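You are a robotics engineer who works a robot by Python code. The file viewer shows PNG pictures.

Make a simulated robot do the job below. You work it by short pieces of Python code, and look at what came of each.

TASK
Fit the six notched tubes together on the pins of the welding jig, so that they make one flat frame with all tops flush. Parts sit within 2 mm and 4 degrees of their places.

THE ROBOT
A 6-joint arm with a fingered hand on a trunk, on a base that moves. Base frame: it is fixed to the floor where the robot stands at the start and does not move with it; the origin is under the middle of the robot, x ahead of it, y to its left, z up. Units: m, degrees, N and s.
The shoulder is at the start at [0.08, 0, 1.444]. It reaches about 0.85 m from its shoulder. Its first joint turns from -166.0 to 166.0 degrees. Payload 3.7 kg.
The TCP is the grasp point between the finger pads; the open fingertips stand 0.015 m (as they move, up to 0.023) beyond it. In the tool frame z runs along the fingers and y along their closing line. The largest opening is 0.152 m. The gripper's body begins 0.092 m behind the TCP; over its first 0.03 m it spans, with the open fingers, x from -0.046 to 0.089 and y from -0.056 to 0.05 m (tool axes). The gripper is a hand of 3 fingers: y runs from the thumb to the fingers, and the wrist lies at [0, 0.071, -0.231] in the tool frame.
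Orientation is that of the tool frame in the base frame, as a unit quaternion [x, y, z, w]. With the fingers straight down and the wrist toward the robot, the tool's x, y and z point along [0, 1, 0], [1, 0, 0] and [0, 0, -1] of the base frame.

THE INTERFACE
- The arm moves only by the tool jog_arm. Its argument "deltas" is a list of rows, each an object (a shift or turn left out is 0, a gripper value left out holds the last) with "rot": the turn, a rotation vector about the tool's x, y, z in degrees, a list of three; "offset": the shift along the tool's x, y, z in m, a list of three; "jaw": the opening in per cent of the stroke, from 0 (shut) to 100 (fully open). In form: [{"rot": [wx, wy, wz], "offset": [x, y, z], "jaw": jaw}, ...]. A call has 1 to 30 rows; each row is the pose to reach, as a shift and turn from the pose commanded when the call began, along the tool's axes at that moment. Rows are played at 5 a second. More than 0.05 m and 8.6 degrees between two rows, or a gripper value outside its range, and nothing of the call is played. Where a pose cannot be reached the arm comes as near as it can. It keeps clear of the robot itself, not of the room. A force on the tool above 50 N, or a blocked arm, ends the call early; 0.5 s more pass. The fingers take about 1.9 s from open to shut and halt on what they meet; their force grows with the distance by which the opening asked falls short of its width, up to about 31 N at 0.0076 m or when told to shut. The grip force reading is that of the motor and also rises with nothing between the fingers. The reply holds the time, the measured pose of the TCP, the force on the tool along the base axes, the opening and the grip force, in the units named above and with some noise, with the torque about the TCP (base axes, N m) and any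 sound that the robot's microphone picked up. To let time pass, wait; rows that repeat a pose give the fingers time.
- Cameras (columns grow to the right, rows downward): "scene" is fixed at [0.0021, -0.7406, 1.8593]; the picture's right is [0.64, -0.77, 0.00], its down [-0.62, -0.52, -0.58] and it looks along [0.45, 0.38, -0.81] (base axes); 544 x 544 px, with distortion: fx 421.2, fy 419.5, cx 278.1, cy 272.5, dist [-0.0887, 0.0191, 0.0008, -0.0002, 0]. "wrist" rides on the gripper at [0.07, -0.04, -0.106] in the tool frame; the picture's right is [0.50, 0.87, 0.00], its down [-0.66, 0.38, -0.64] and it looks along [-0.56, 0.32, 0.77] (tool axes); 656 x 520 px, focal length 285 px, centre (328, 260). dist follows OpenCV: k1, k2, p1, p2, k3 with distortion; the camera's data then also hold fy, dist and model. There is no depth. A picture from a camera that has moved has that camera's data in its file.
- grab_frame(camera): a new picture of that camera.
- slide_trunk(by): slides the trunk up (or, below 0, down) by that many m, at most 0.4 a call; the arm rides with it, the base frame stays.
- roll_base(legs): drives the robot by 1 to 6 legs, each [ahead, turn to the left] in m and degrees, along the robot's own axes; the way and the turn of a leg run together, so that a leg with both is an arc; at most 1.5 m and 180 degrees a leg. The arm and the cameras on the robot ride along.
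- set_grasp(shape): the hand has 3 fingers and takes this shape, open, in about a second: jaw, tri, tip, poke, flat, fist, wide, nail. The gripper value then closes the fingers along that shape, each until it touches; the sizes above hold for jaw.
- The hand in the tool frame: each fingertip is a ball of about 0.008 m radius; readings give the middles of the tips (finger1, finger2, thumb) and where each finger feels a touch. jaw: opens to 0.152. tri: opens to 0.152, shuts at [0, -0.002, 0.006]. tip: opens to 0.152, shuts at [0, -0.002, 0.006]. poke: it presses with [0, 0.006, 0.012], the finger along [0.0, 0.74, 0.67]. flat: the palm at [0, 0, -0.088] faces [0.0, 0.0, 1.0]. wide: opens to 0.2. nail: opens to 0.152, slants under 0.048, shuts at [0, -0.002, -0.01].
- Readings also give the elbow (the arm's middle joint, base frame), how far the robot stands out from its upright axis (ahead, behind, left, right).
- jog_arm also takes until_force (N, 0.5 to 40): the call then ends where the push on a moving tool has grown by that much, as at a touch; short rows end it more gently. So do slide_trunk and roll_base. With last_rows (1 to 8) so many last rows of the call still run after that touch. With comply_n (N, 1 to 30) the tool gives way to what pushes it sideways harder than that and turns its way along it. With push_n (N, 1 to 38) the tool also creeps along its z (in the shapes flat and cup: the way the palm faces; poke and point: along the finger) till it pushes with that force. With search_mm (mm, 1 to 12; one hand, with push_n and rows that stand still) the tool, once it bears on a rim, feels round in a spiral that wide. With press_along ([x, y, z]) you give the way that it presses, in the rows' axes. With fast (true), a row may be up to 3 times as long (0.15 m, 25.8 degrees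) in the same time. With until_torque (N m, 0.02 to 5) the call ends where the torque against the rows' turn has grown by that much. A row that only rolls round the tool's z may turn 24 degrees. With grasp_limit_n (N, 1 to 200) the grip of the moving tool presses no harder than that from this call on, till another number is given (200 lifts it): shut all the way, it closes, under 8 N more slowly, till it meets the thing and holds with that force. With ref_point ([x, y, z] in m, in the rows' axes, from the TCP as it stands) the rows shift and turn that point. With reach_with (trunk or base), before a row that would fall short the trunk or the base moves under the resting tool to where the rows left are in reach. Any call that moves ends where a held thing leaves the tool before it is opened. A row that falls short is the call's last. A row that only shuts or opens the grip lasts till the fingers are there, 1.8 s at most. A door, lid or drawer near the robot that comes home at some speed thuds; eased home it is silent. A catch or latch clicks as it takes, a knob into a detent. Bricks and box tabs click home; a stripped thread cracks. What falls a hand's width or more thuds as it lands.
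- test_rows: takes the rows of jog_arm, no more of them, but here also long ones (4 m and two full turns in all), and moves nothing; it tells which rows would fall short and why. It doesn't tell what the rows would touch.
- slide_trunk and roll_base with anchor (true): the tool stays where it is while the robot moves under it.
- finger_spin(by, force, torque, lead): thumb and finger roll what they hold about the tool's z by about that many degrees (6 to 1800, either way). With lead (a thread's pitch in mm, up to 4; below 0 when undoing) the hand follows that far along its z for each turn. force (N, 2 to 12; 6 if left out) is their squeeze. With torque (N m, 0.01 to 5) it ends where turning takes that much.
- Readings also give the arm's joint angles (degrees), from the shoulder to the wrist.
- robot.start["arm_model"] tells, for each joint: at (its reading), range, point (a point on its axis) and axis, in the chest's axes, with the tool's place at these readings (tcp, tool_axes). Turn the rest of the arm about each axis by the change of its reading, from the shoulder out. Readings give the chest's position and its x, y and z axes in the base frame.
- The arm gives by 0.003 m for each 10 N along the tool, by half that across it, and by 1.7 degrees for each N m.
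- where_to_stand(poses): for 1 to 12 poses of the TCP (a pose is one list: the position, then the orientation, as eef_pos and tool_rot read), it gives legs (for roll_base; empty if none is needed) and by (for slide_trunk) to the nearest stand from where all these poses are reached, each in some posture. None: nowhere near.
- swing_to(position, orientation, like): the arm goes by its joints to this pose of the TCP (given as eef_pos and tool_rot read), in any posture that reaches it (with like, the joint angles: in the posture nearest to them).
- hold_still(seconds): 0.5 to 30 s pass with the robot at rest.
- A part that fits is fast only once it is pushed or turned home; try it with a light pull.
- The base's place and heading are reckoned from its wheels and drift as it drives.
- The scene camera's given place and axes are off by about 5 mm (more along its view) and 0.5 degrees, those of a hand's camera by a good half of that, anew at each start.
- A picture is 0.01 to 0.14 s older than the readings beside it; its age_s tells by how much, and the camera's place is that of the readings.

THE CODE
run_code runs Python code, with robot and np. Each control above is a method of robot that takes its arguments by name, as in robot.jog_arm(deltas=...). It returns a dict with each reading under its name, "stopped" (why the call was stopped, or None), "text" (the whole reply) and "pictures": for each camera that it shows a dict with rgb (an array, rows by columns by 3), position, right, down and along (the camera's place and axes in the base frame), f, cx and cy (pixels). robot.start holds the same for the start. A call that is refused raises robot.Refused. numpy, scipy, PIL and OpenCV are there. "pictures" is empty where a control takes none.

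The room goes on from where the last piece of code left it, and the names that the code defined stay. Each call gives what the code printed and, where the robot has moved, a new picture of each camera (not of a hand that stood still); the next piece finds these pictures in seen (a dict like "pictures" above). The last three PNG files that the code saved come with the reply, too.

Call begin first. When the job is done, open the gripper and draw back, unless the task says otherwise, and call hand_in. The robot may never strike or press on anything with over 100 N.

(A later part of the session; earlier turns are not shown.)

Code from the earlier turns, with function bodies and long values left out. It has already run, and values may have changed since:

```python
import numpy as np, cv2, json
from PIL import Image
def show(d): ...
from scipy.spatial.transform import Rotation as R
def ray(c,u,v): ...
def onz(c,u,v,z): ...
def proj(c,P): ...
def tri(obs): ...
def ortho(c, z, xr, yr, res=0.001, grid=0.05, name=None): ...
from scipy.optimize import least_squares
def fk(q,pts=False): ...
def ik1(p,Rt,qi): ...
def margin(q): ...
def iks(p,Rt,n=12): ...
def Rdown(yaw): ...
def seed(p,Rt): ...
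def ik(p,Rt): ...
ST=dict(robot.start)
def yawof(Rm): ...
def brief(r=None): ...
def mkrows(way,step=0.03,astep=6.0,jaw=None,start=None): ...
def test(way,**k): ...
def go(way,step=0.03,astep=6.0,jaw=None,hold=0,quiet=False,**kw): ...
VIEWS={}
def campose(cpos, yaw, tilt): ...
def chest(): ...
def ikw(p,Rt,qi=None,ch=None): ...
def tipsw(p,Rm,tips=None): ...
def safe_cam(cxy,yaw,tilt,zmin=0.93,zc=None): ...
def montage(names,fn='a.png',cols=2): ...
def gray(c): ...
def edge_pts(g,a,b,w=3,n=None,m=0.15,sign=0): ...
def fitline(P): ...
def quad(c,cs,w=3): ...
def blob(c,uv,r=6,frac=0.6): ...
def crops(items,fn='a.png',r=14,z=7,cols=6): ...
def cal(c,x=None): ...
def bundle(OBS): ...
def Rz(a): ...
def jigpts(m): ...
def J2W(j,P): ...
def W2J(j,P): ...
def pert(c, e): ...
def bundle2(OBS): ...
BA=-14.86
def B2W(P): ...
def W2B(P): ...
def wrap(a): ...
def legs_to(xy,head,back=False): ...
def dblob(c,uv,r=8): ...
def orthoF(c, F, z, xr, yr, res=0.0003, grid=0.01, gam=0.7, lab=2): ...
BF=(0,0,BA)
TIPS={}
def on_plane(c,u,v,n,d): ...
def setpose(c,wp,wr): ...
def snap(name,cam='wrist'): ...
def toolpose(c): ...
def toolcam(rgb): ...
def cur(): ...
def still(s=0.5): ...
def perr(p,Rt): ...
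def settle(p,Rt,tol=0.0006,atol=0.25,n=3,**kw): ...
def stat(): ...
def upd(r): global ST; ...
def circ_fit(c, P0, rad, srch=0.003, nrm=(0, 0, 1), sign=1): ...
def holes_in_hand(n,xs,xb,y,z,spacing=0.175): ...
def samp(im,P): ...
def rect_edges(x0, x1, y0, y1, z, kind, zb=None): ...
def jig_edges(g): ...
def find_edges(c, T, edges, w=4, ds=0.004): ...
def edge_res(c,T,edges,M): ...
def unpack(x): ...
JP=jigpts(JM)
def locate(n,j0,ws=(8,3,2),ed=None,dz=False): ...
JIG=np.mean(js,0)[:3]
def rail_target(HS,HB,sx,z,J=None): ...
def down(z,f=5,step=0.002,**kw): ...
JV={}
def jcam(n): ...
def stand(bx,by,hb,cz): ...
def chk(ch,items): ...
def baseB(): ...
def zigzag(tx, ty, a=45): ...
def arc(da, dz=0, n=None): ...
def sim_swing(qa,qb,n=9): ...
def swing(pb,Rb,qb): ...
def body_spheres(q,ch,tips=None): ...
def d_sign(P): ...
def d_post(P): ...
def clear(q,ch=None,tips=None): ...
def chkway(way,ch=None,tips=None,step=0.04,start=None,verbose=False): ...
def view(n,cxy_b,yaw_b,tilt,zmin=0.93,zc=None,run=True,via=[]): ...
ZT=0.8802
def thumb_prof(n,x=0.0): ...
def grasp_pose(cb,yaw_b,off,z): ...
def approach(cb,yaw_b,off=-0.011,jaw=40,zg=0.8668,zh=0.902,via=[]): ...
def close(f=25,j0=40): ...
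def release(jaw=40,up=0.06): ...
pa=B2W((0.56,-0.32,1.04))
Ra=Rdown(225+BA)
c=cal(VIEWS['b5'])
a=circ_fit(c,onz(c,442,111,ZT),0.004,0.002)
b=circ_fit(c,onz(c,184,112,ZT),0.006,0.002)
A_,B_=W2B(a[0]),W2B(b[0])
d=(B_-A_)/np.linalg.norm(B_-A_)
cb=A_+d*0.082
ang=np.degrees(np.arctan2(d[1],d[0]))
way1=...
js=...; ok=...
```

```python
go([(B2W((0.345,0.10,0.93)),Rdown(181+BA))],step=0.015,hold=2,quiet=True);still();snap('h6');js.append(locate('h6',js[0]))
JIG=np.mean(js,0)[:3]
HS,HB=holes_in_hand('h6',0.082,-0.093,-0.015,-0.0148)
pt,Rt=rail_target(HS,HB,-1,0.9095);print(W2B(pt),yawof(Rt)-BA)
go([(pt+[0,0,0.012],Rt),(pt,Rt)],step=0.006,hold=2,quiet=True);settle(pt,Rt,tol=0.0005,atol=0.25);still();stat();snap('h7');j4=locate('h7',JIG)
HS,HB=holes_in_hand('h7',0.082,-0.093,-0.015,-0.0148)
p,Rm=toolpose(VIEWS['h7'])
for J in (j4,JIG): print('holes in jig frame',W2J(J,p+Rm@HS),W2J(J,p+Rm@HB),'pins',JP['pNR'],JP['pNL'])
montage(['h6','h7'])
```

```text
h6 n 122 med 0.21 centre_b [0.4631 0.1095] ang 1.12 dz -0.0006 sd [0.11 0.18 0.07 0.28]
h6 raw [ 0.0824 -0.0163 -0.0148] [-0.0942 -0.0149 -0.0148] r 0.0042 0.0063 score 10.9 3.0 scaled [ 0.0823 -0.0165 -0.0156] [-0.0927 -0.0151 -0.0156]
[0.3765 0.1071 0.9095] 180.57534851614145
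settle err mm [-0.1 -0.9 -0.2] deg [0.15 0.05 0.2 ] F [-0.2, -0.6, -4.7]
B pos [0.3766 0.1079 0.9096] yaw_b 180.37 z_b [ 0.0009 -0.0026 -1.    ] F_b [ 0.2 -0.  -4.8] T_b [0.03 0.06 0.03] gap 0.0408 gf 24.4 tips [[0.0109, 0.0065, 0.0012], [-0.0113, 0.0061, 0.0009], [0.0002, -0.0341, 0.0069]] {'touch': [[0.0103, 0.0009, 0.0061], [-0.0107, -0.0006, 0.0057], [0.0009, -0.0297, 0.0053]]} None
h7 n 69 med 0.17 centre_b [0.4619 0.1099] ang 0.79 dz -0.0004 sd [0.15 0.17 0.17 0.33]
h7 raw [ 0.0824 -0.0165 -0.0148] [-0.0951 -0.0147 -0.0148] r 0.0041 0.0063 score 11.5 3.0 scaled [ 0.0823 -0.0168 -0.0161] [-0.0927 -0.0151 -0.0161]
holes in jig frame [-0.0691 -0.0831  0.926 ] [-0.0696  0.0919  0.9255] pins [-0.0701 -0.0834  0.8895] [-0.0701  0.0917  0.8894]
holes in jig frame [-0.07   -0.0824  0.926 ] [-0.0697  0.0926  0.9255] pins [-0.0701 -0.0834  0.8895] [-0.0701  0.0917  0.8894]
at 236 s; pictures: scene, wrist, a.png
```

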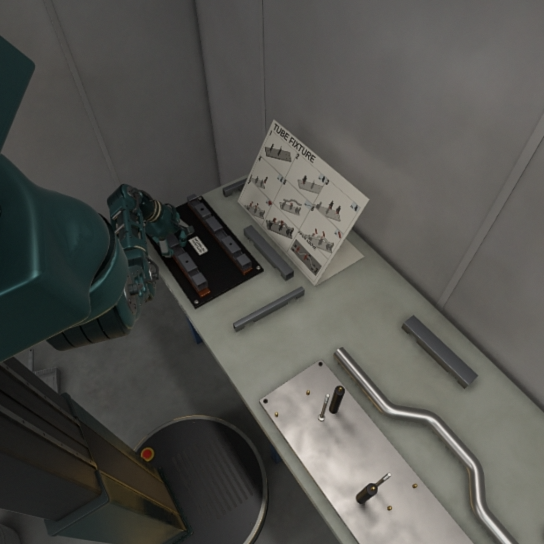

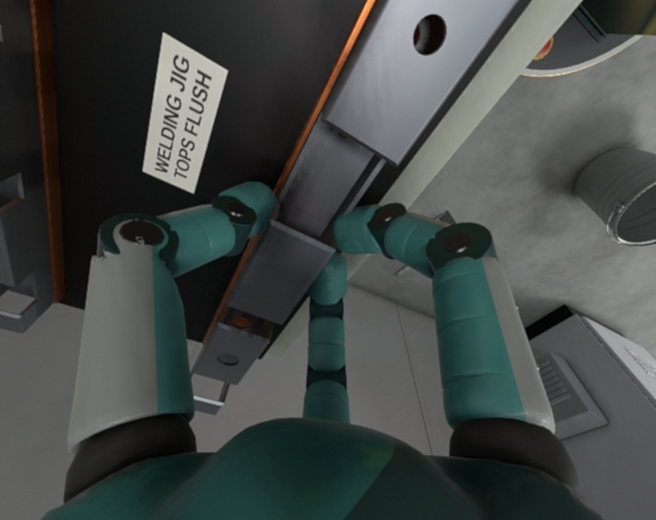

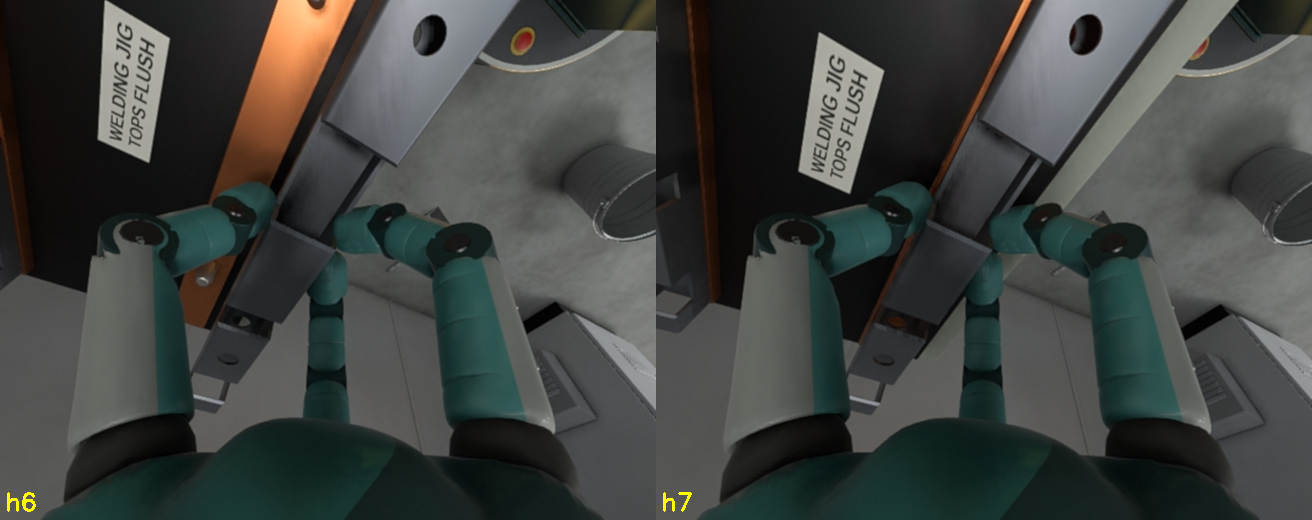

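```python
r=down(0.897,5,0.0015);still();stat()
if not r['stopped']: r=down(0.882,7,0.0015);still();stat()
```

```text
B pos [0.3773 0.1064 0.8976] yaw_b 180.39 z_b [ 0.001  -0.0025 -1.    ] F_b [ 1.6  0.8 -5. ] T_b [-0.    0.04  0.07] gap 0.0406 gf 25.0 tips [[0.0109, 0.0065, 0.0012], [-0.0113, 0.0061, 0.0009], [0.0002, -0.0341, 0.0069]] {'touch': [[0.0102, 0.0004, 0.0062], [-0.0111, 0.0006, 0.006], [-0.0007, -0.0299, 0.0053]]} None
B pos [0.3773 0.1064 0.8975] yaw_b 180.39 z_b [ 0.0008 -0.0026 -1.    ] F_b [ 1.4  0.5 -4.5] T_b [-0.01  0.03  0.11] gap 0.0411 gf 24.9 tips [[0.0109, 0.0065, 0.0012], [-0.0113, 0.0061, 0.0009], [0.0002, -0.0341, 0.0069]] {'touch': [[0.0104, 0.0004, 0.0057], [-0.0115, 0.0, 0.0061], [-0.0001, -0.0297, 0.0065]]} None
B pos [0.3769 0.107  0.8872] yaw_b 180.42 z_b [ 0.0069 -0.0028 -1.    ] F_b [ 1.4  0.5 -2.5] T_b [-0.04 -0.06  0.06] gap 0.0412 gf 24.9 tips [[0.0109, 0.0065, 0.0012], [-0.0117, 0.006, 0.0001], [0.0002, -0.0341, 0.0069]] {'touch': [[0.0105, 0.0002, 0.0045], [-0.0097, -0.0004, 0.0063], [0.0006, -0.03, 0.0058]]} stopped in row 11: the force on the tool changed by as much as was asked; the commanded pose now lies on the row's line, as far along as the tool got
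B pos [0.3769 0.107  0.8873] yaw_b 180.42 z_b [ 0.005 -0.003 -1.   ] F_b [ 0.2  0.4 -1.7] T_b [-0.03  0.02  0.09] gap 0.0412 gf 25.1 tips [[0.0109, 0.0065, 0.0012], [-0.0117, 0.006, 0.0001], [0.0002, -0.0341, 0.0069]] {'touch': [[0.0099, 0.0004, 0.0049], [-0.0097, 0.0, 0.0054], [0.0006, -0.0305, 0.0062]]} None
at 242 s; pictures: scene, wrist
```

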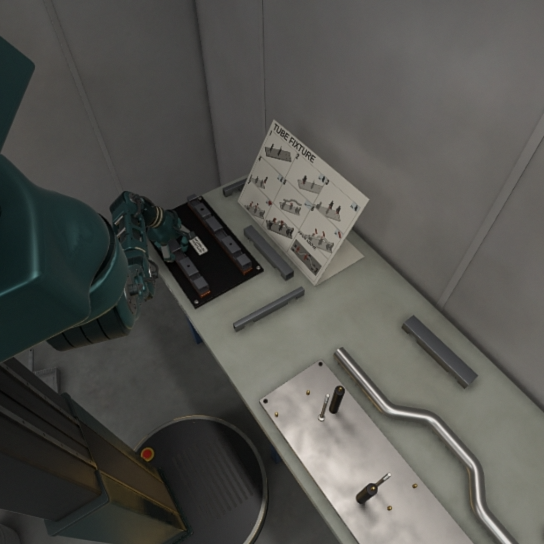

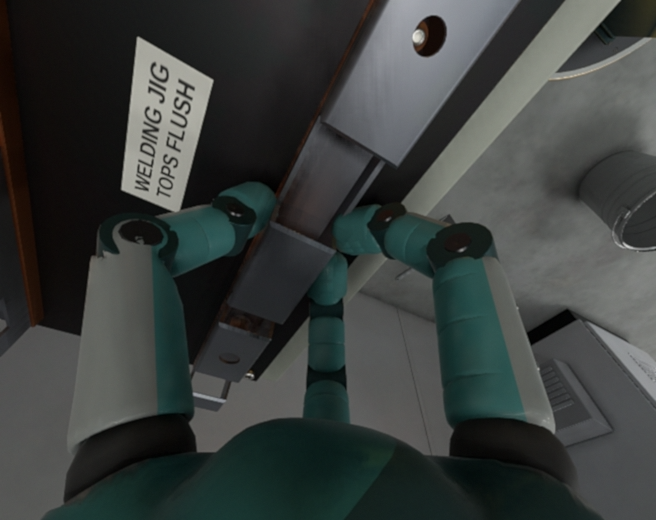

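```python
release()
p,Rm=cur();go([(p+[0,0,0.02],Rm)],quiet=True);upd(robot.jog_arm(deltas=[{'jaw':100}]))
view('r3',(0.45,0.05),190,22,0.945)
view('r4',(0.46,-0.06),165,10,0.945)
view('r5',(0.55,-0.10),180,15,0.94)
view('r6',(0.52,-0.32),150,3,0.915,via=[(B2W((0.52,-0.22,0.97)),Rdown(160+BA))])
montage([n for n in ['r3','r4','r5','r6'] if n in VIEWS])
```

```text
B pos [0.3769 0.1062 0.8868] yaw_b 180.44 z_b [ 0.0045 -0.0035 -1.    ] F_b [ 0.1  0.2 -0.1] T_b [0.02 0.04 0.02] gap 0.0604 gf 0.3 tips [[0.033, 0.019, 0.0058], [-0.0339, 0.0187, 0.0057], [0.0, -0.0387, 0.0061]] {} None
r3 tcp_b [0.4277 0.0771 0.9903]
path: margin 24 err 0.0000 {'sign': ('finger', 0.203), 'post': ('upper', 0.383), 'bench': ('wrist', 0.139)} end q [ -74.   38.    0.   62.  -53.  -88. -128.]
r4 tcp_b [ 0.4446 -0.001   0.9736]
path: margin 14 err 0.0000 {'sign': ('finger', 0.176), 'post': ('upper', 0.342), 'bench': ('wrist', 0.137)} end q [ -64.   30.    0.   79.  -47. -101. -118.]
r5 tcp_b [ 0.5251 -0.0561  0.9757]
path: margin 19 err 0.0000 {'sign': ('finger', 0.109), 'post': ('upper', 0.3), 'bench': ('wrist', 0.136)} end q [ -53.   26.    0.   85.  -43.  -86. -139.]
r6 tcp_b [ 0.5204 -0.245   0.9334]
path: margin 23 err 0.0000 {'sign': ('finger', 0.108), 'post': ('cam', 0.173), 'bench': ('wrist', 0.098)} end q [ -28.    8.    0.  105.  -35.  -90. -131.]
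at 257 s; pictures: scene, wrist, a.png
```

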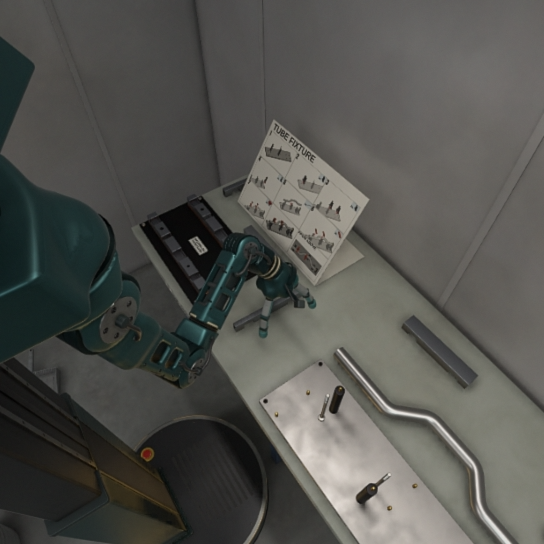

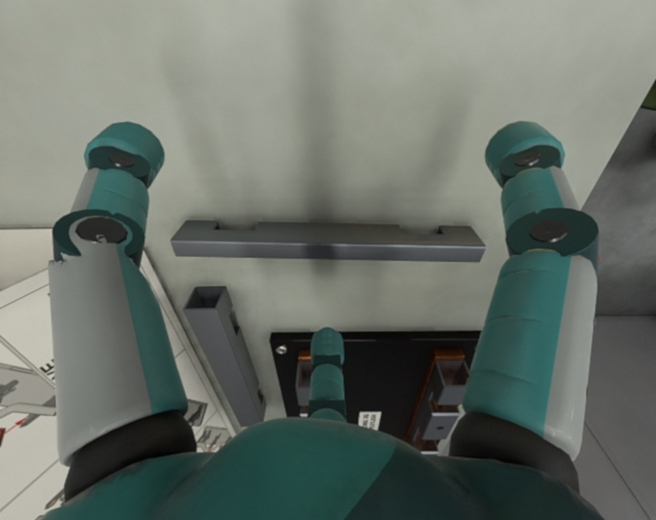

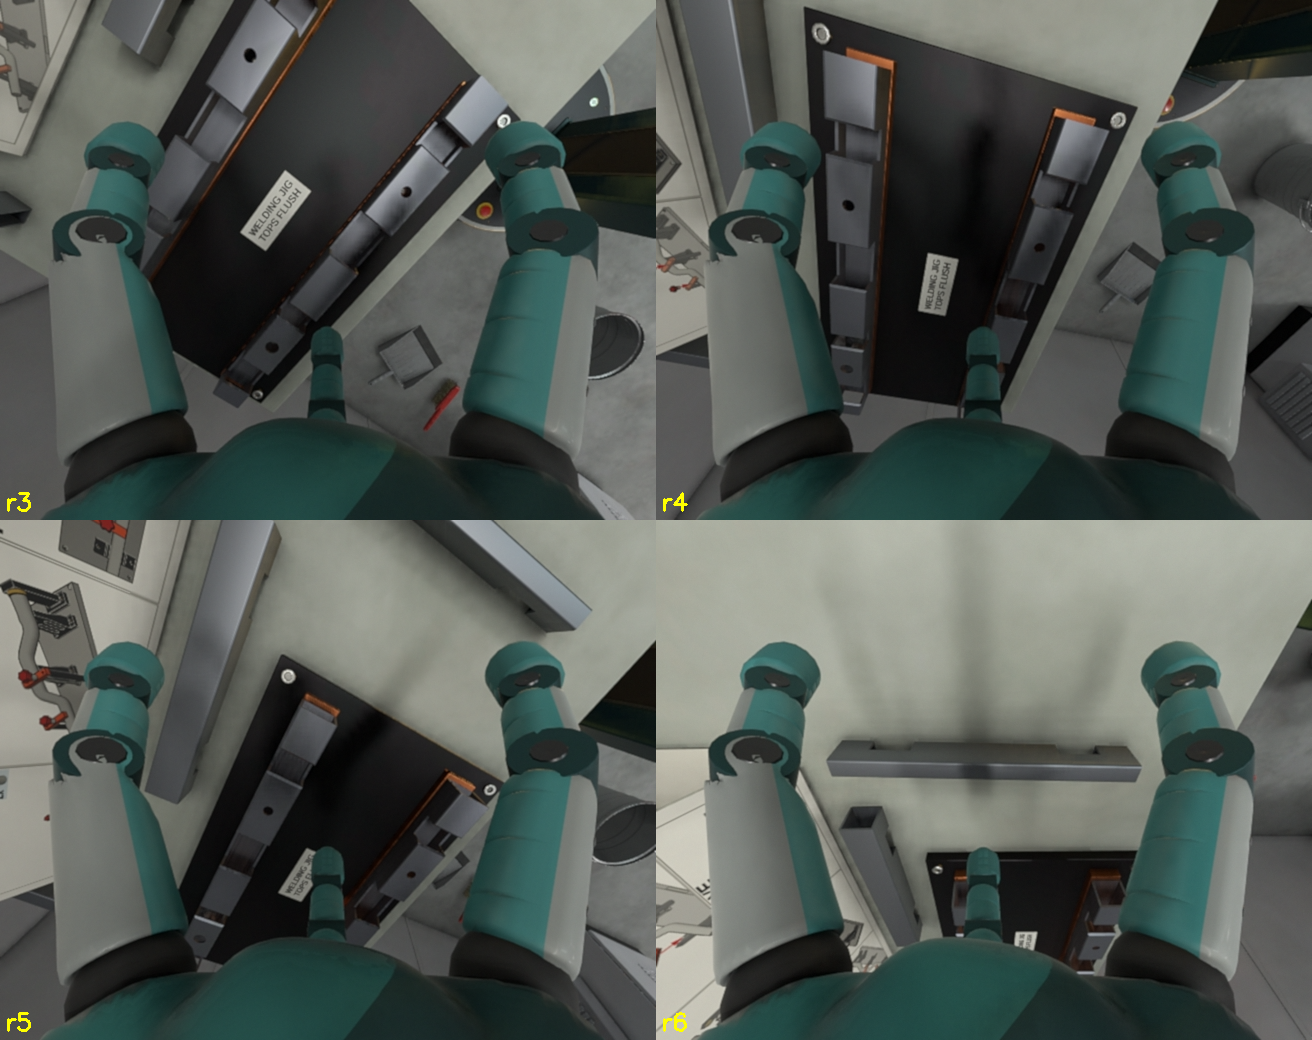

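```python
for n in ('r3','r4','r5'): JV[n]=locate(n,JIG)
Image.fromarray(np.vstack([orthoF(*jcam(n),0.9015+JV[n][3],(-0.18,0.18),(-0.095,0.095),res=0.0003) for n in ('r3','r4')])).save('a.png')
for n in ('r3','r4'):
    c=cal(VIEWS[n]);print([W2J(JV[n],circ_fit(c,J2W(JV[n],[x,y,0.9015+JV[n][3]]),r,0.002)[0]) for x,y,r in ((0.07,-0.0834,0.004),(-0.07,-0.0834,0.004),(-0.07,0.0917,0.006))])
Image.fromarray(np.vstack([orthoF(cal(VIEWS['r6']),BF,0.8802,(0.39,0.65),(-0.24,-0.185),res=0.0002),orthoF(cal(VIEWS['r6']),BF,0.8505,(0.39,0.65),(-0.24,-0.185),res=0.0002),
  orthoF(cal(VIEWS['r5']),(0,0,BA+90),0.8802,(-0.17,0.09),(-0.68,-0.59),res=0.0002),orthoF(cal(VIEWS['r5']),(0,0,BA+90),0.8505,(-0.17,0.09),(-0.68,-0.59),res=0.0002)])).save('b.png')
```

```text
r3 n 119 med 0.05 centre_b [0.4622 0.1091] ang 1.06 dz 0.0001 sd [0.12 0.22 0.1  0.22]
r4 n 194 med 0.12 centre_b [0.4622 0.1087] ang 0.99 dz 0.0004 sd [0.11 0.08 0.05 0.18]
r5 n 93 med 0.13 centre_b [0.4621 0.1092] ang 0.82 dz -0.0001 sd [0.26 0.16 0.09 0.38]
[array([ 0.0706, -0.083 ,  0.9016]), array([-0.0706, -0.0835,  0.9016]), array([-0.0706,  0.092 ,  0.9016])]
[array([ 0.0706, -0.0826,  0.9019]), array([-0.0705, -0.0834,  0.9019]), array([-0.0684,  0.0916,  0.9019])]
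at 257 s; pictures: a.png, b.png
```

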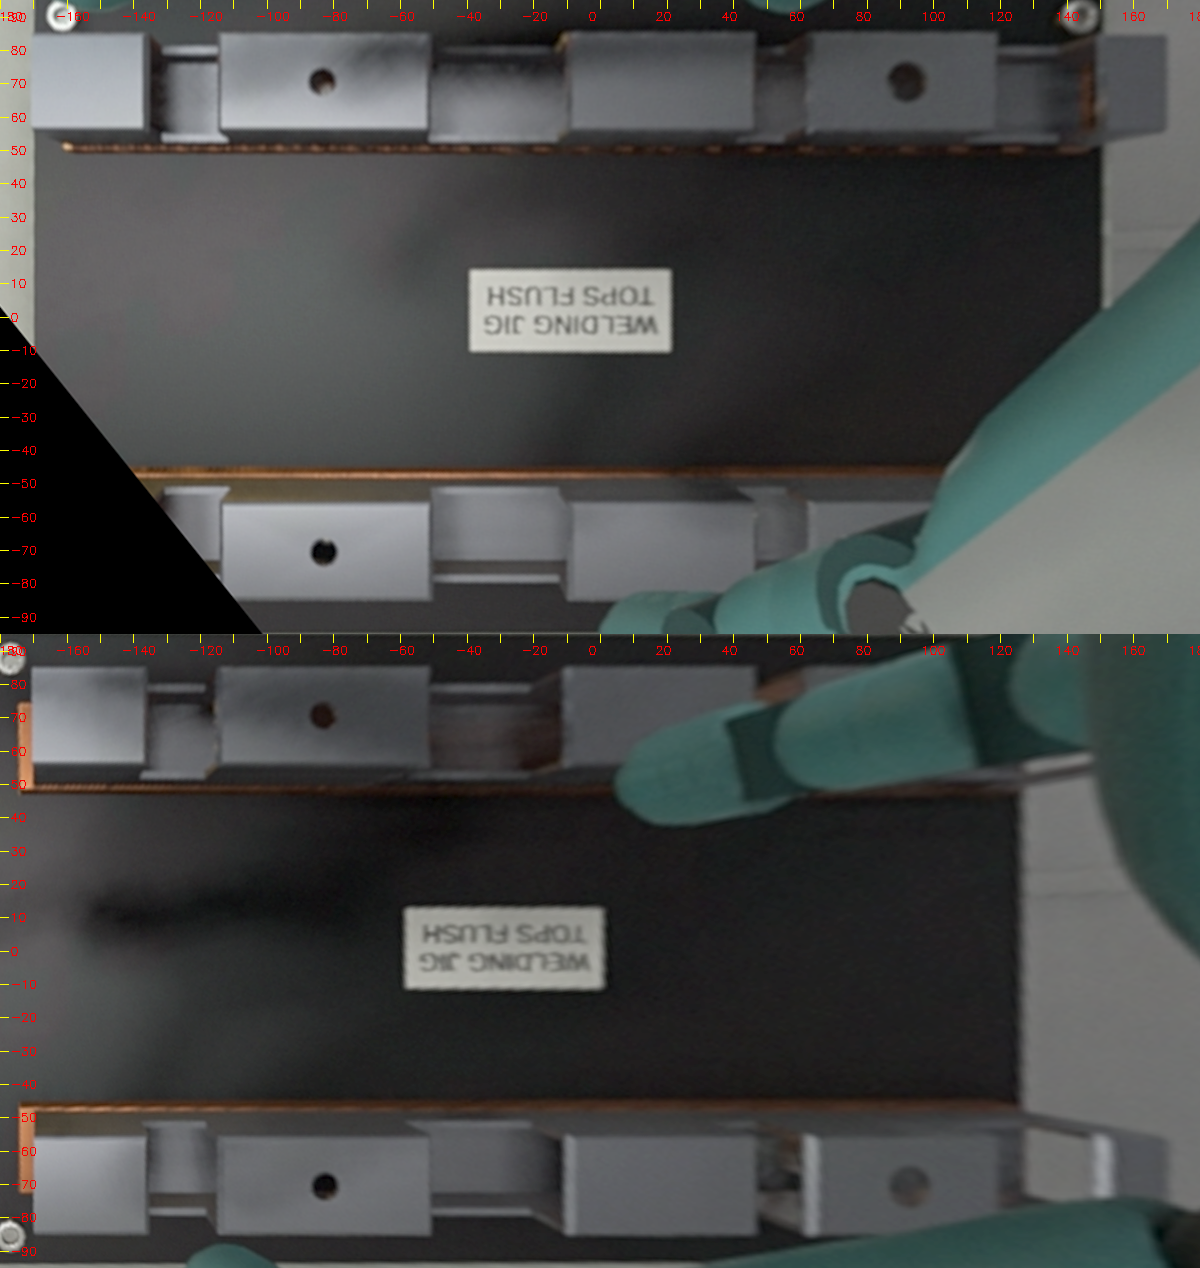

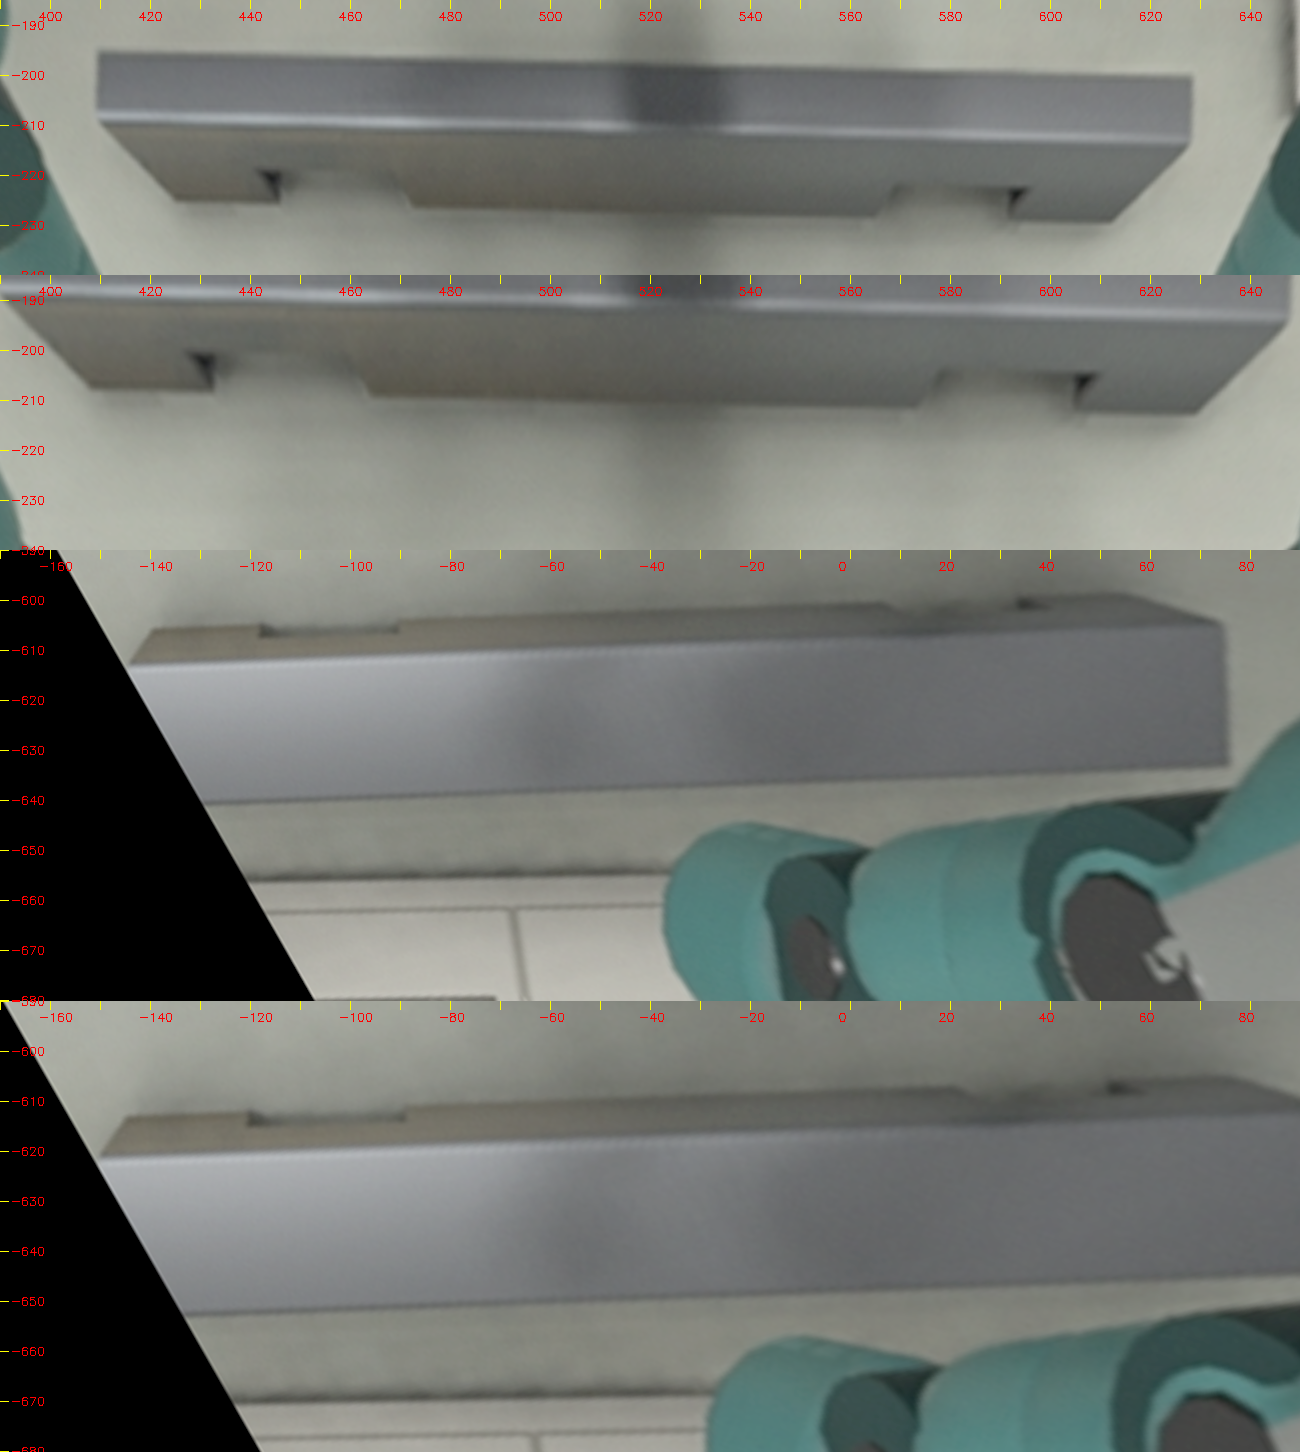

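```python
JIG=np.mean([JV[n] for n in ('r3','r4','r5')]+js,0)[:3]
C3=np.array([0.8095,-0.5548]);pg,Rg=grasp_pose(C3,182.9,-0.014,0.875);print(W2B(pg))
cp,cR=chest()
for cz in (1.26,1.22,1.19,1.16,1.13):
    ch=(np.r_[cp[:2],cz],cR)
    for pp in (pg,pg+[0,0,0.04],pg+B2W((-0.06,0.03,0.06))):
        q,e=ikw(pp,Rg,ch=ch);print(cz,np.round(q),round(margin(q)),'%.4f'%e,clear(q,ch,TIPS[50]))
for cz in (1.44,1.40,1.36):
    chk((np.r_[cp[:2],cz],cR),[('N2',(0.463,0.065,0.896),271),('N2up',(0.463,0.065,0.95),271),('N3',(0.461,0.155,0.896),271)])
```

```text
[ 0.7955 -0.5555  0.875 ]
1.26 [ 20.  69.   0.  13.  20. -45. 148.] 11 0.0092 {'sign': ('finger', 0.278), 'post': ('fore', 0.061), 'bench': ('wrist', 0.042)}
1.26 [ 20.  73.   0.  14.  19. -50. 150.] 12 0.0031 {'sign': ('finger', 0.278), 'post': ('fore', 0.087), 'bench': ('wrist', 0.08)}
1.26 [ 19.  51.   0.  67.  14. -81. 160.] 12 0.0000 {'sign': ('finger', 0.251), 'post': ('upper', 0.016), 'bench': ('wrist', 0.1)}
1.22 [ 20.  73.   0.  14.  19. -50. 150.] 12 0.0031 {'sign': ('finger', 0.281), 'post': ('fore', 0.056), 'bench': ('wrist', 0.04)}
1.22 [ 20.  73.   0.  22.  17. -59. 153.] 19 0.0000 {'sign': ('finger', 0.279), 'post': ('upper', 0.067), 'bench': ('wrist', 0.08)}
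1.22 [ 19.  54.   0.  70.  14. -86. 162.] 10 0.0000 {'sign': ('finger', 0.251), 'post': ('upper', 0.003), 'bench': ('upper', 0.079)}
1.19 [ 20.  74.   0.  17.  18. -55. 152.] 15 0.0000 {'sign': ('finger', 0.282), 'post': ('upper', 0.046), 'bench': ('wrist', 0.04)}
1.19 [ 20.  74.   0.  28.  16. -65. 155.] 17 0.0000 {'sign': ('finger', 0.279), 'post': ('upper', 0.043), 'bench': ('wrist', 0.08)}
1.19 [ 19.  57.   0.  71.  14. -90. 163.] 9 0.0000 {'sign': ('finger', 0.251), 'post': ('upper', -0.003), 'bench': ('upper', 0.064)}
1.16 [ 20.  73.   0.  26.  16. -63. 155.] 17 0.0000 {'sign': ('finger', 0.282), 'post': ('upper', 0.017), 'bench': ('wrist', 0.04)}
1.16 [ 20.  76.   0.  30.  16. -69. 156.] 16 0.0000 {'sign': ('finger', 0.279), 'post': ('upper', 0.027), 'bench': ('wrist', 0.08)}
1.16 [ 19.  60.   0.  71.  14. -93. 163.] 9 0.0000 {'sign': ('finger', 0.251), 'post': ('upper', -0.006), 'bench': ('upper', 0.051)}
1.13 [ 20.  75.   0.  29.  16. -67. 156.] 16 0.0000 {'sign': ('finger', 0.282), 'post': ('upper', 0.002), 'bench': ('wrist', 0.04)}
1.13 [ 20.  79.   0.  30.  15. -71. 157.] 15 0.0000 {'sign': ('finger', 0.279), 'post': ('upper', 0.016), 'bench': ('wrist', 0.08)}
1.13 [ 19.  64.   0.  70.  14. -96. 164.] 8 0.0000 {'sign': ('finger', 0.251), 'post': ('upper', -0.007), 'bench': ('upper', 0.04)}
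   N2 [-49.  30.   0.  60.  29. -62. 130.] 42 OK elbow [ 0.29 -0.2   1.16] wrist [ 0.46 -0.01  1.13]
   N2up [-49.  30.   0.  73.  27. -72. 136.] 36 OK elbow [ 0.29 -0.2   1.16] wrist [ 0.46 -0.01  1.18]
   N3 [-56.  53.   0.  13.  38. -37. 120.] 11 NO 0.008 elbow [ 0.33 -0.11  1.26] wrist [0.46 0.08 1.13]
   N2 [-49.  29.   0.  70.  27. -70. 135.] 37 OK elbow [ 0.29 -0.2   1.12] wrist [ 0.46 -0.01  1.13]
   N2up [-49.  31.   0.  79.  26. -79. 140.] 32 OK elbow [ 0.29 -0.2   1.12] wrist [ 0.46 -0.01  1.18]
   N3 [-56.  48.   0.  34.  29. -51. 132.] 32 OK elbow [ 0.32 -0.12  1.2 ] wrist [0.46 0.08 1.13]
   N2 [-49.  30.   0.  77.  26. -77. 139.] 33 OK elbow [ 0.29 -0.2   1.08] wrist [ 0.46 -0.01  1.13]
   N2up [-49.  33.   0.  85.  26. -86. 143.] 29 OK elbow [ 0.3  -0.19  1.09] wrist [ 0.46 -0.01  1.18]
   N3 [-56.  46.   0.  48.  25. -61. 139.] 33 OK elbow [ 0.31 -0.13  1.15] wrist [0.46 0.08 1.13]
at 257 s; pictures: none, as the robot has not moved
```

```python
def Rlean(yaw_b,lean):
    # lean>0: the fingers point toward the thumb's side (wrist moves to the fingers' side)
    return Rdown(yaw_b+BA)@R.from_euler('x',lean,degrees=True).as_matrix()
def grasp_pose2(cb,yaw_b,lean,off,zc):
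    # the point (0,off,0.006) of the tool is put at the tube's middle, at height zc
    Rt=Rlean(yaw_b,lean);return B2W((cb[0],cb[1],zc))-Rt@[0,off,0.006],Rt
for lean in (0,4,7):
    pg,Rg=grasp_pose2(C3,182.9,lean,-0.014,0.868);print(lean,W2B(pg),W2B(Rg[:,2]))
    for cz in (1.28,1.25,1.22,1.20):
        ch=(np.r_[cp[:2],cz],cR)
        for pp in (pg,pg+[0,0,0.035]):
            q,e=ikw(pp,Rg,ch=ch);print('  ',cz,np.round(q),'%.4f'%e,clear(q,ch,TIPS[50])['post'])
```

```text
0 [ 0.7955 -0.5555  0.874 ] [ 0.  0. -1.]
   1.28 [ 20.  67.   0.  13.  21. -42. 146.] 0.0133 ('fore', 0.064)
   1.28 [ 20.  71.   0.  13.  20. -47. 148.] 0.0069 ('fore', 0.087)
   1.25 [ 20.  70.   0.  13.  20. -46. 148.] 0.0077 ('fore', 0.059)
   1.25 [ 20.  74.   0.  13.  19. -50. 150.] 0.0026 ('fore', 0.082)
   1.22 [ 20.  73.   0.  13.  19. -50. 150.] 0.0032 ('fore', 0.055)
   1.22 [ 20.  74.   0.  20.  17. -57. 152.] 0.0000 ('fore', 0.068)
   1.2 [ 20.  75.   0.  13.  18. -52. 151.] 0.0009 ('fore', 0.052)
   1.2 [ 20.  73.   0.  25.  16. -62. 154.] 0.0000 ('upper', 0.049)
4 [ 0.7951 -0.5555  0.873 ] [ 0.0697  0.0035 -0.9976]
   1.28 [ 20.  67.   0.  13.  25. -40. 143.] 0.0046 ('fore', 0.058)
   1.28 [ 20.  65.   0.  25.  21. -51. 149.] 0.0000 ('fore', 0.063)
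   1.25 [ 20.  66.   0.  23.  22. -49. 148.] 0.0000 ('fore', 0.04)
   1.25 [ 20.  64.   0.  34.  19. -58. 152.] 0.0000 ('fore', 0.044)
   1.22 [ 20.  64.   0.  33.  19. -57. 152.] 0.0000 ('upper', 0.022)
   1.22 [ 20.  65.   0.  39.  18. -63. 154.] 0.0000 ('upper', 0.025)
   1.2 [ 20.  64.   0.  37.  19. -61. 153.] 0.0000 ('upper', 0.008)
   1.2 [ 20.  66.   0.  41.  18. -66. 155.] 0.0000 ('upper', 0.014)
7 [ 0.7949 -0.5555  0.8722] [ 0.1217  0.0062 -0.9925]
   1.28 [ 21.  62.   0.  24.  25. -44. 144.] 0.0000 ('fore', 0.036)
   1.28 [ 21.  59.   0.  37.  22. -54. 150.] 0.0000 ('fore', 0.038)
   1.25 [ 21.  59.   0.  35.  22. -52. 149.] 0.0000 ('fore', 0.015)
   1.25 [ 21.  59.   0.  43.  20. -59. 152.] 0.0000 ('fore', 0.025)
   1.22 [ 21.  59.   0.  42.  20. -58. 152.] 0.0000 ('upper', 0.003)
   1.22 [ 21.  61.   0.  47.  19. -64. 154.] 0.0000 ('upper', 0.007)
   1.2 [ 21.  60.   0.  45.  20. -62. 154.] 0.0000 ('upper', -0.007)
   1.2 [ 21.  62.   0.  48.  19. -67. 156.] 0.0000 ('upper', -0.002)
at 257 s; pictures: none, as the robot has not moved
```

```python
def flip(side,pa_b,pb_b,ya,yb):
    # change the wrist's side in free air
    upd(robot.jog_arm(deltas=[{'jaw':40}]))
    p,Rm=cur();pa=B2W(pa_b);Ra=Rdown(ya+BA);way=[(p+[0,0,0.03],Rm),(pa,Ra)];ok,w=chkway(way)
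    if not ok: return False
    go(way,quiet=True)
    pb=B2W(pb_b);Rb=Rdown(yb+BA);qb,e=ikw(pb,Rb);qa=np.array(ST['joint angles'])
    w=[clear(qa+(qb-qa)*t) for t in np.linspace(0,1,13)];w={k:min(x[k][1] for x in w) for k in w[0]};print(np.round(qb),e,w)
    if e<1e-3 and min(w.values())>0.04: swing(pb,Rb,qb);return True
    print('NOT RUN');return False
upd(robot.slide_trunk(by=float(1.44-chest()[0][2])))
if flip(1,(0.54,-0.29,1.03),(0.54,-0.25,1.03),150,235):
    upd(robot.jog_arm(deltas=[{'jaw':100}]))
    view('c1a',(0.60,-0.18),262,8,0.925)
```

```text
path: margin 15 err 0.0000 {'sign': ('finger', 0.163), 'post': ('cam', 0.167), 'bench': ('upper', 0.137)} end q [ -18.   13.    0.  118.  -29. -100. -146.]
[  -8.   15.    0.  116.   29. -100.  146.] 1.1896509464850483e-12 {'sign': 0.116, 'post': 0.163, 'bench': 0.144}
t 268.0 p [ 0.4571 -0.3814  1.0311] yaw -139.90 z [ 0.003  0.003 -1.   ] F [0.1, 0.1, -0.1] T [0.02, 0.0, -0.04] gap 0.0615 gf 0.1 q [-8.0, 14.7, 0.0, 116.2, 28.8, -99.8, 145.6] STOP None
c1a tcp_b [ 0.5395 -0.204   0.9507]
path: margin 19 err 0.0000 {'sign': ('finger', 0.104), 'post': ('fore', 0.18), 'bench': ('wrist', 0.114)} end q [-12.  10.   0. 103.  39. -89. 114.]
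at 272 s; pictures: scene, wrist
```

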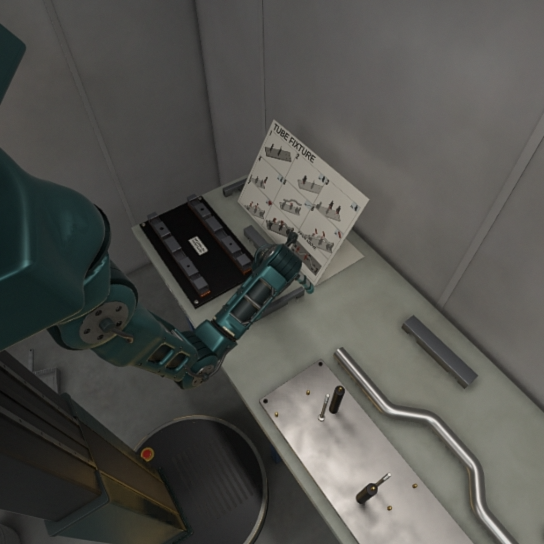

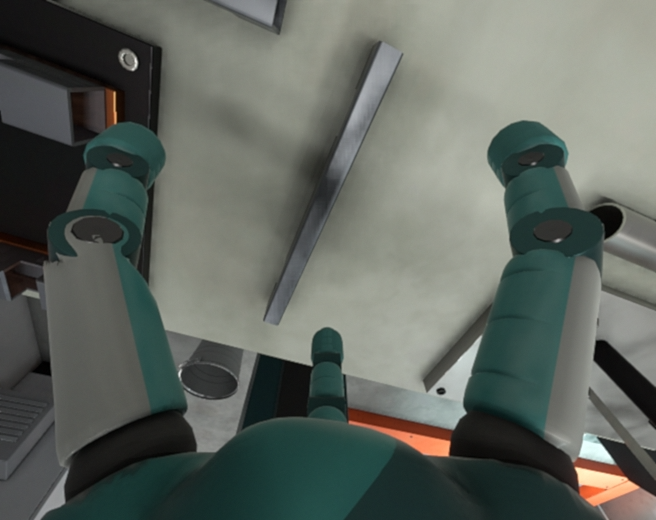

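```python
def box_edges(L,W,zt,zb,crease=False):
    l,w=L/2,W/2;E=[]
    E+=[(np.array([s*l,-w,zt]),np.array([s*l,w,zt]),np.array([s*1.,0,0]),'any',zb) for s in (1,-1)]
    for s in (1,-1):
        for a,b in ((-l,-0.087),(-0.053,0.053),(0.087,l)): E.append((np.array([a,s*w,zt]),np.array([b,s*w,zt]),np.array([0,s*1.,0]),'any',zb))
        for a,b in ((-0.087,-0.053),(0.053,0.087)): E.append((np.array([a,s*w,zt]),np.array([b,s*w,zt]),np.array([0,s*1.,0]),'any',None))
    return E
def draw(c,T,edges,M=None,z=2):
    im=cv2.resize(c['rgb'],None,fx=z,fy=z,interpolation=cv2.INTER_CUBIC);im=(255*(im/255.)**0.7).astype(np.uint8)
    for A,B,N,kind,zb in edges:
        face=(c['position']-T(A))@(T(A+N)-T(A))>0
        for zz in ([A[2]]+([zb] if face and zb is not None else [])):
            uv=(proj(c,T(np.array([np.r_[A[:2],zz],np.r_[B[:2],zz]])))+0.5)*z-0.5
            cv2.line(im,tuple(int(round(v*16)) for v in uv[0]),tuple(int(round(v*16)) for v in uv[1]),(255,0,0),1,cv2.LINE_AA,4)
    for m in M or []: cv2.circle(im,tuple(int(round(v)) for v in (m[3]+0.5)*z-0.5),1,(0,255,0),-1)
    return im
def fit_box(ns,cb,ang,W,L=0.2195,zt=0.8802,free=True,ws=(5,2.5,2),pic='a.png'):
    cs=[cal(VIEWS[n]) for n in ns];x=np.array([cb[0],cb[1],ang,L,W]);T=lambda x:(lambda P:B2W(J2W(x[:3],P)));ED=lambda x:box_edges(x[3],x[4],zt,zt-0.0295)
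    for w in ws:
        Ms=[find_edges(c,T(x),ED(x),w,0.003) for c in cs]
        sd=0.002 if free else 0.0002
        s=least_squares(lambda x:np.concatenate([edge_res(c,T(x),ED(x),M) for c,M in zip(cs,Ms)]+[[(x[3]-L)/sd,(x[4]-W)/sd,(x[0]-cb[0])/0.02,(x[1]-cb[1])/0.02]]),x,loss='soft_l1',f_scale=0.4,x_scale='jac');x=s.x
    print(ns,'centre',x[:2],'ang %.2f L %.4f W %.4f'%tuple(x[2:]),'med %.2f'%np.median(np.abs(s.fun)),[len(M) for M in Ms])
    if pic: Image.fromarray(draw(cs[0],T(x),ED(x),Ms[0])).save(pic)
    return x
for ns in (['r6'],['b5'],['c1a'],['c1a','r6']): x1=fit_box(ns,(0.519,-0.2045),-1.3,0.0145)
x3=fit_box(['b3','b4'],(0.8095,-0.5548),92.9,0.039,pic=None)
x2=fit_box(['r5','r4'],(0.6228,-0.0345),91.96,0.029,pic=None)
```

```text
['r6'] centre [ 0.5188 -0.2041] ang -1.34 L 0.2194 W 0.0132 med 0.07 [128]
['b5'] centre [ 0.5193 -0.2039] ang -1.32 L 0.2195 W 0.0140 med 0.08 [114]
['c1a'] centre [ 0.5184 -0.206 ] ang -1.06 L 0.2196 W 0.0099 med 0.35 [117]
['c1a', 'r6'] centre [ 0.5186 -0.204 ] ang -1.12 L 0.2193 W 0.0137 med 0.43 [120, 128]
['b3', 'b4'] centre [ 0.8095 -0.5544] ang 93.07 L 0.2203 W 0.0376 med 0.24 [121, 65]
['r5', 'r4'] centre [ 0.6233 -0.0341] ang 92.11 L 0.2195 W 0.0289 med 0.17 [123, 66]
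at 272 s; pictures: a.png
```

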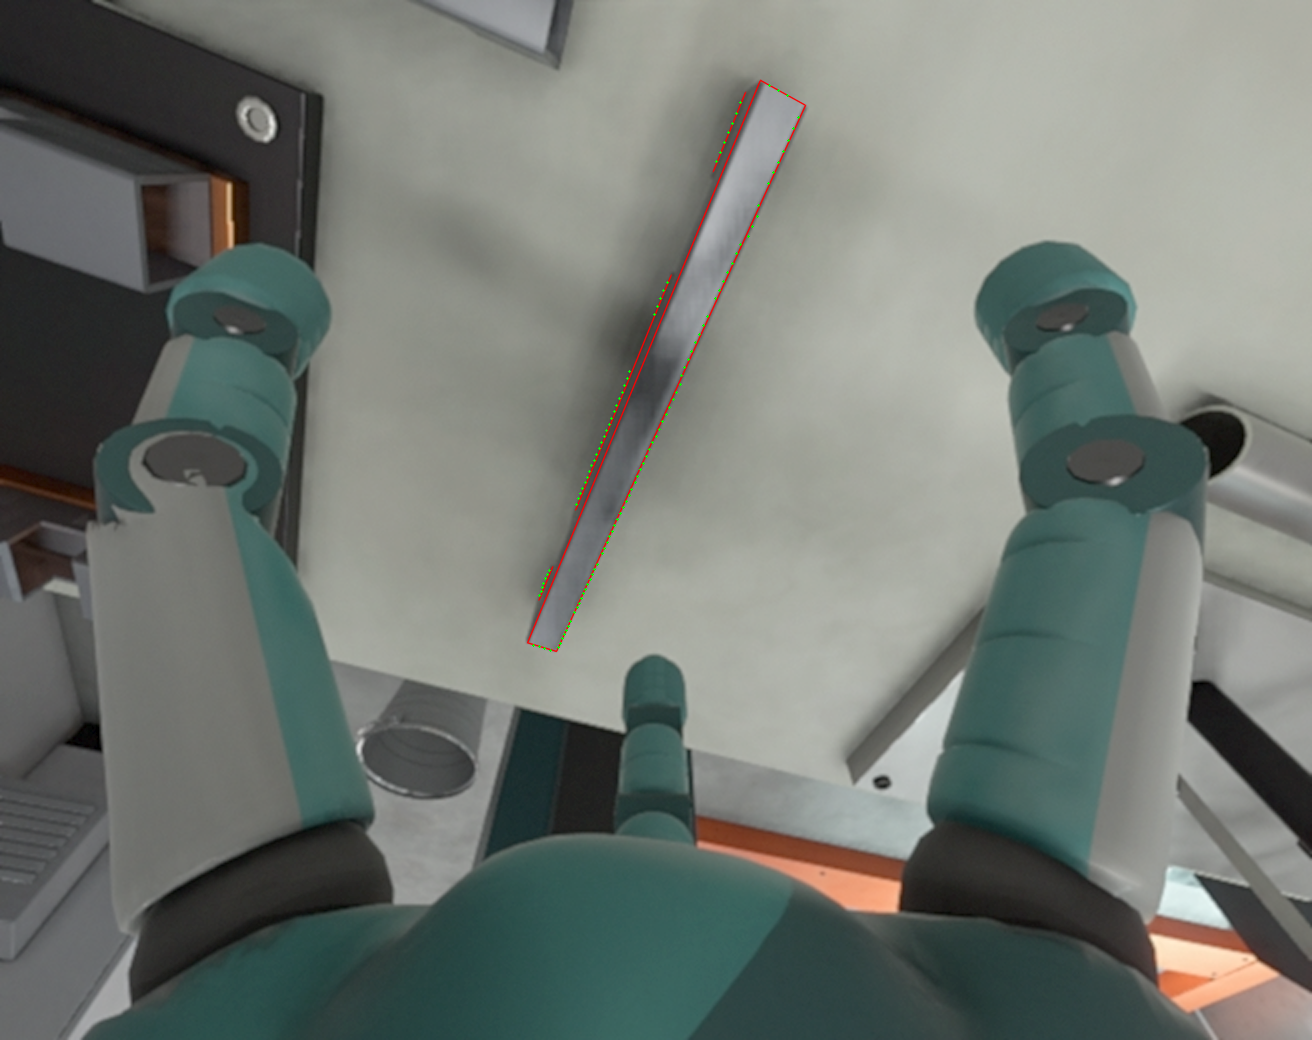

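```python
C1=np.array([0.5189,-0.2040])
ok=approach(C1,268.7,off=-0.007,jaw=30,zg=0.874,zh=0.905)
if ok:
    still();snap('g8');close(20,30);still();snap('g9');p,Rm=cur()
    r=go([(p+[0,0,0.03],Rm)],step=0.005,hold=2,quiet=True);still();stat();snap('g10')
    montage(['g8','g9'])
```

```text
path: margin 18 err 0.0000 {'sign': ('finger', 0.107), 'post': ('fore', 0.169), 'bench': ('wrist', 0.039)} end q [-12.  11.   0.  86.  39. -87. 104.]
settle err mm [0.6 0.6 0.1] deg [ 0.11 -0.05  0.05] F [0.0, 0.6, -0.3]
B pos [ 0.519  -0.21    0.8747] yaw_b 268.62 z_b [-0.0013 -0.0025 -1.    ] F_b [-0.2 -0.3 -0.1] T_b [ 0.04 -0.03  0.02] gap 0.0467 gf 0.1 tips [[0.0254, 0.015, 0.0055], [-0.0274, 0.0157, 0.0057], [0.0, -0.0318, 0.006]] {} None
B pos [ 0.5191 -0.2099  0.8749] yaw_b 268.61 z_b [-0.0011 -0.0009 -1.    ] F_b [ 0.2 -0.5  0.7] T_b [-0.01 -0.01  0.  ] gap 0.0228 gf 19.7 tips [[0.0069, 0.0039, 0.0016], [-0.007, 0.0038, 0.0025], [0.0003, -0.0228, 0.0062]] {'touch': [[0.0068, -0.0013, 0.0063], [-0.0066, -0.0007, 0.0046], [0.0002, -0.0173, 0.0055]]} None
B pos [ 0.5194 -0.2091  0.9037] yaw_b 268.61 z_b [-0.0016 -0.002  -1.    ] F_b [-0.1 -0.2 -2.4] T_b [-0.01  0.02 -0.01] gap 0.0235 gf 19.5 tips [[0.0072, 0.0045, 0.0004], [-0.0068, 0.0043, 0.0009], [0.0004, -0.022, 0.0061]] {'touch': [[0.0052, -0.0011, 0.0057], [-0.0067, -0.0015, 0.0047], [0.0003, -0.0164, 0.0058]]} None
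at 287 s; pictures: scene, wrist, a.png
```

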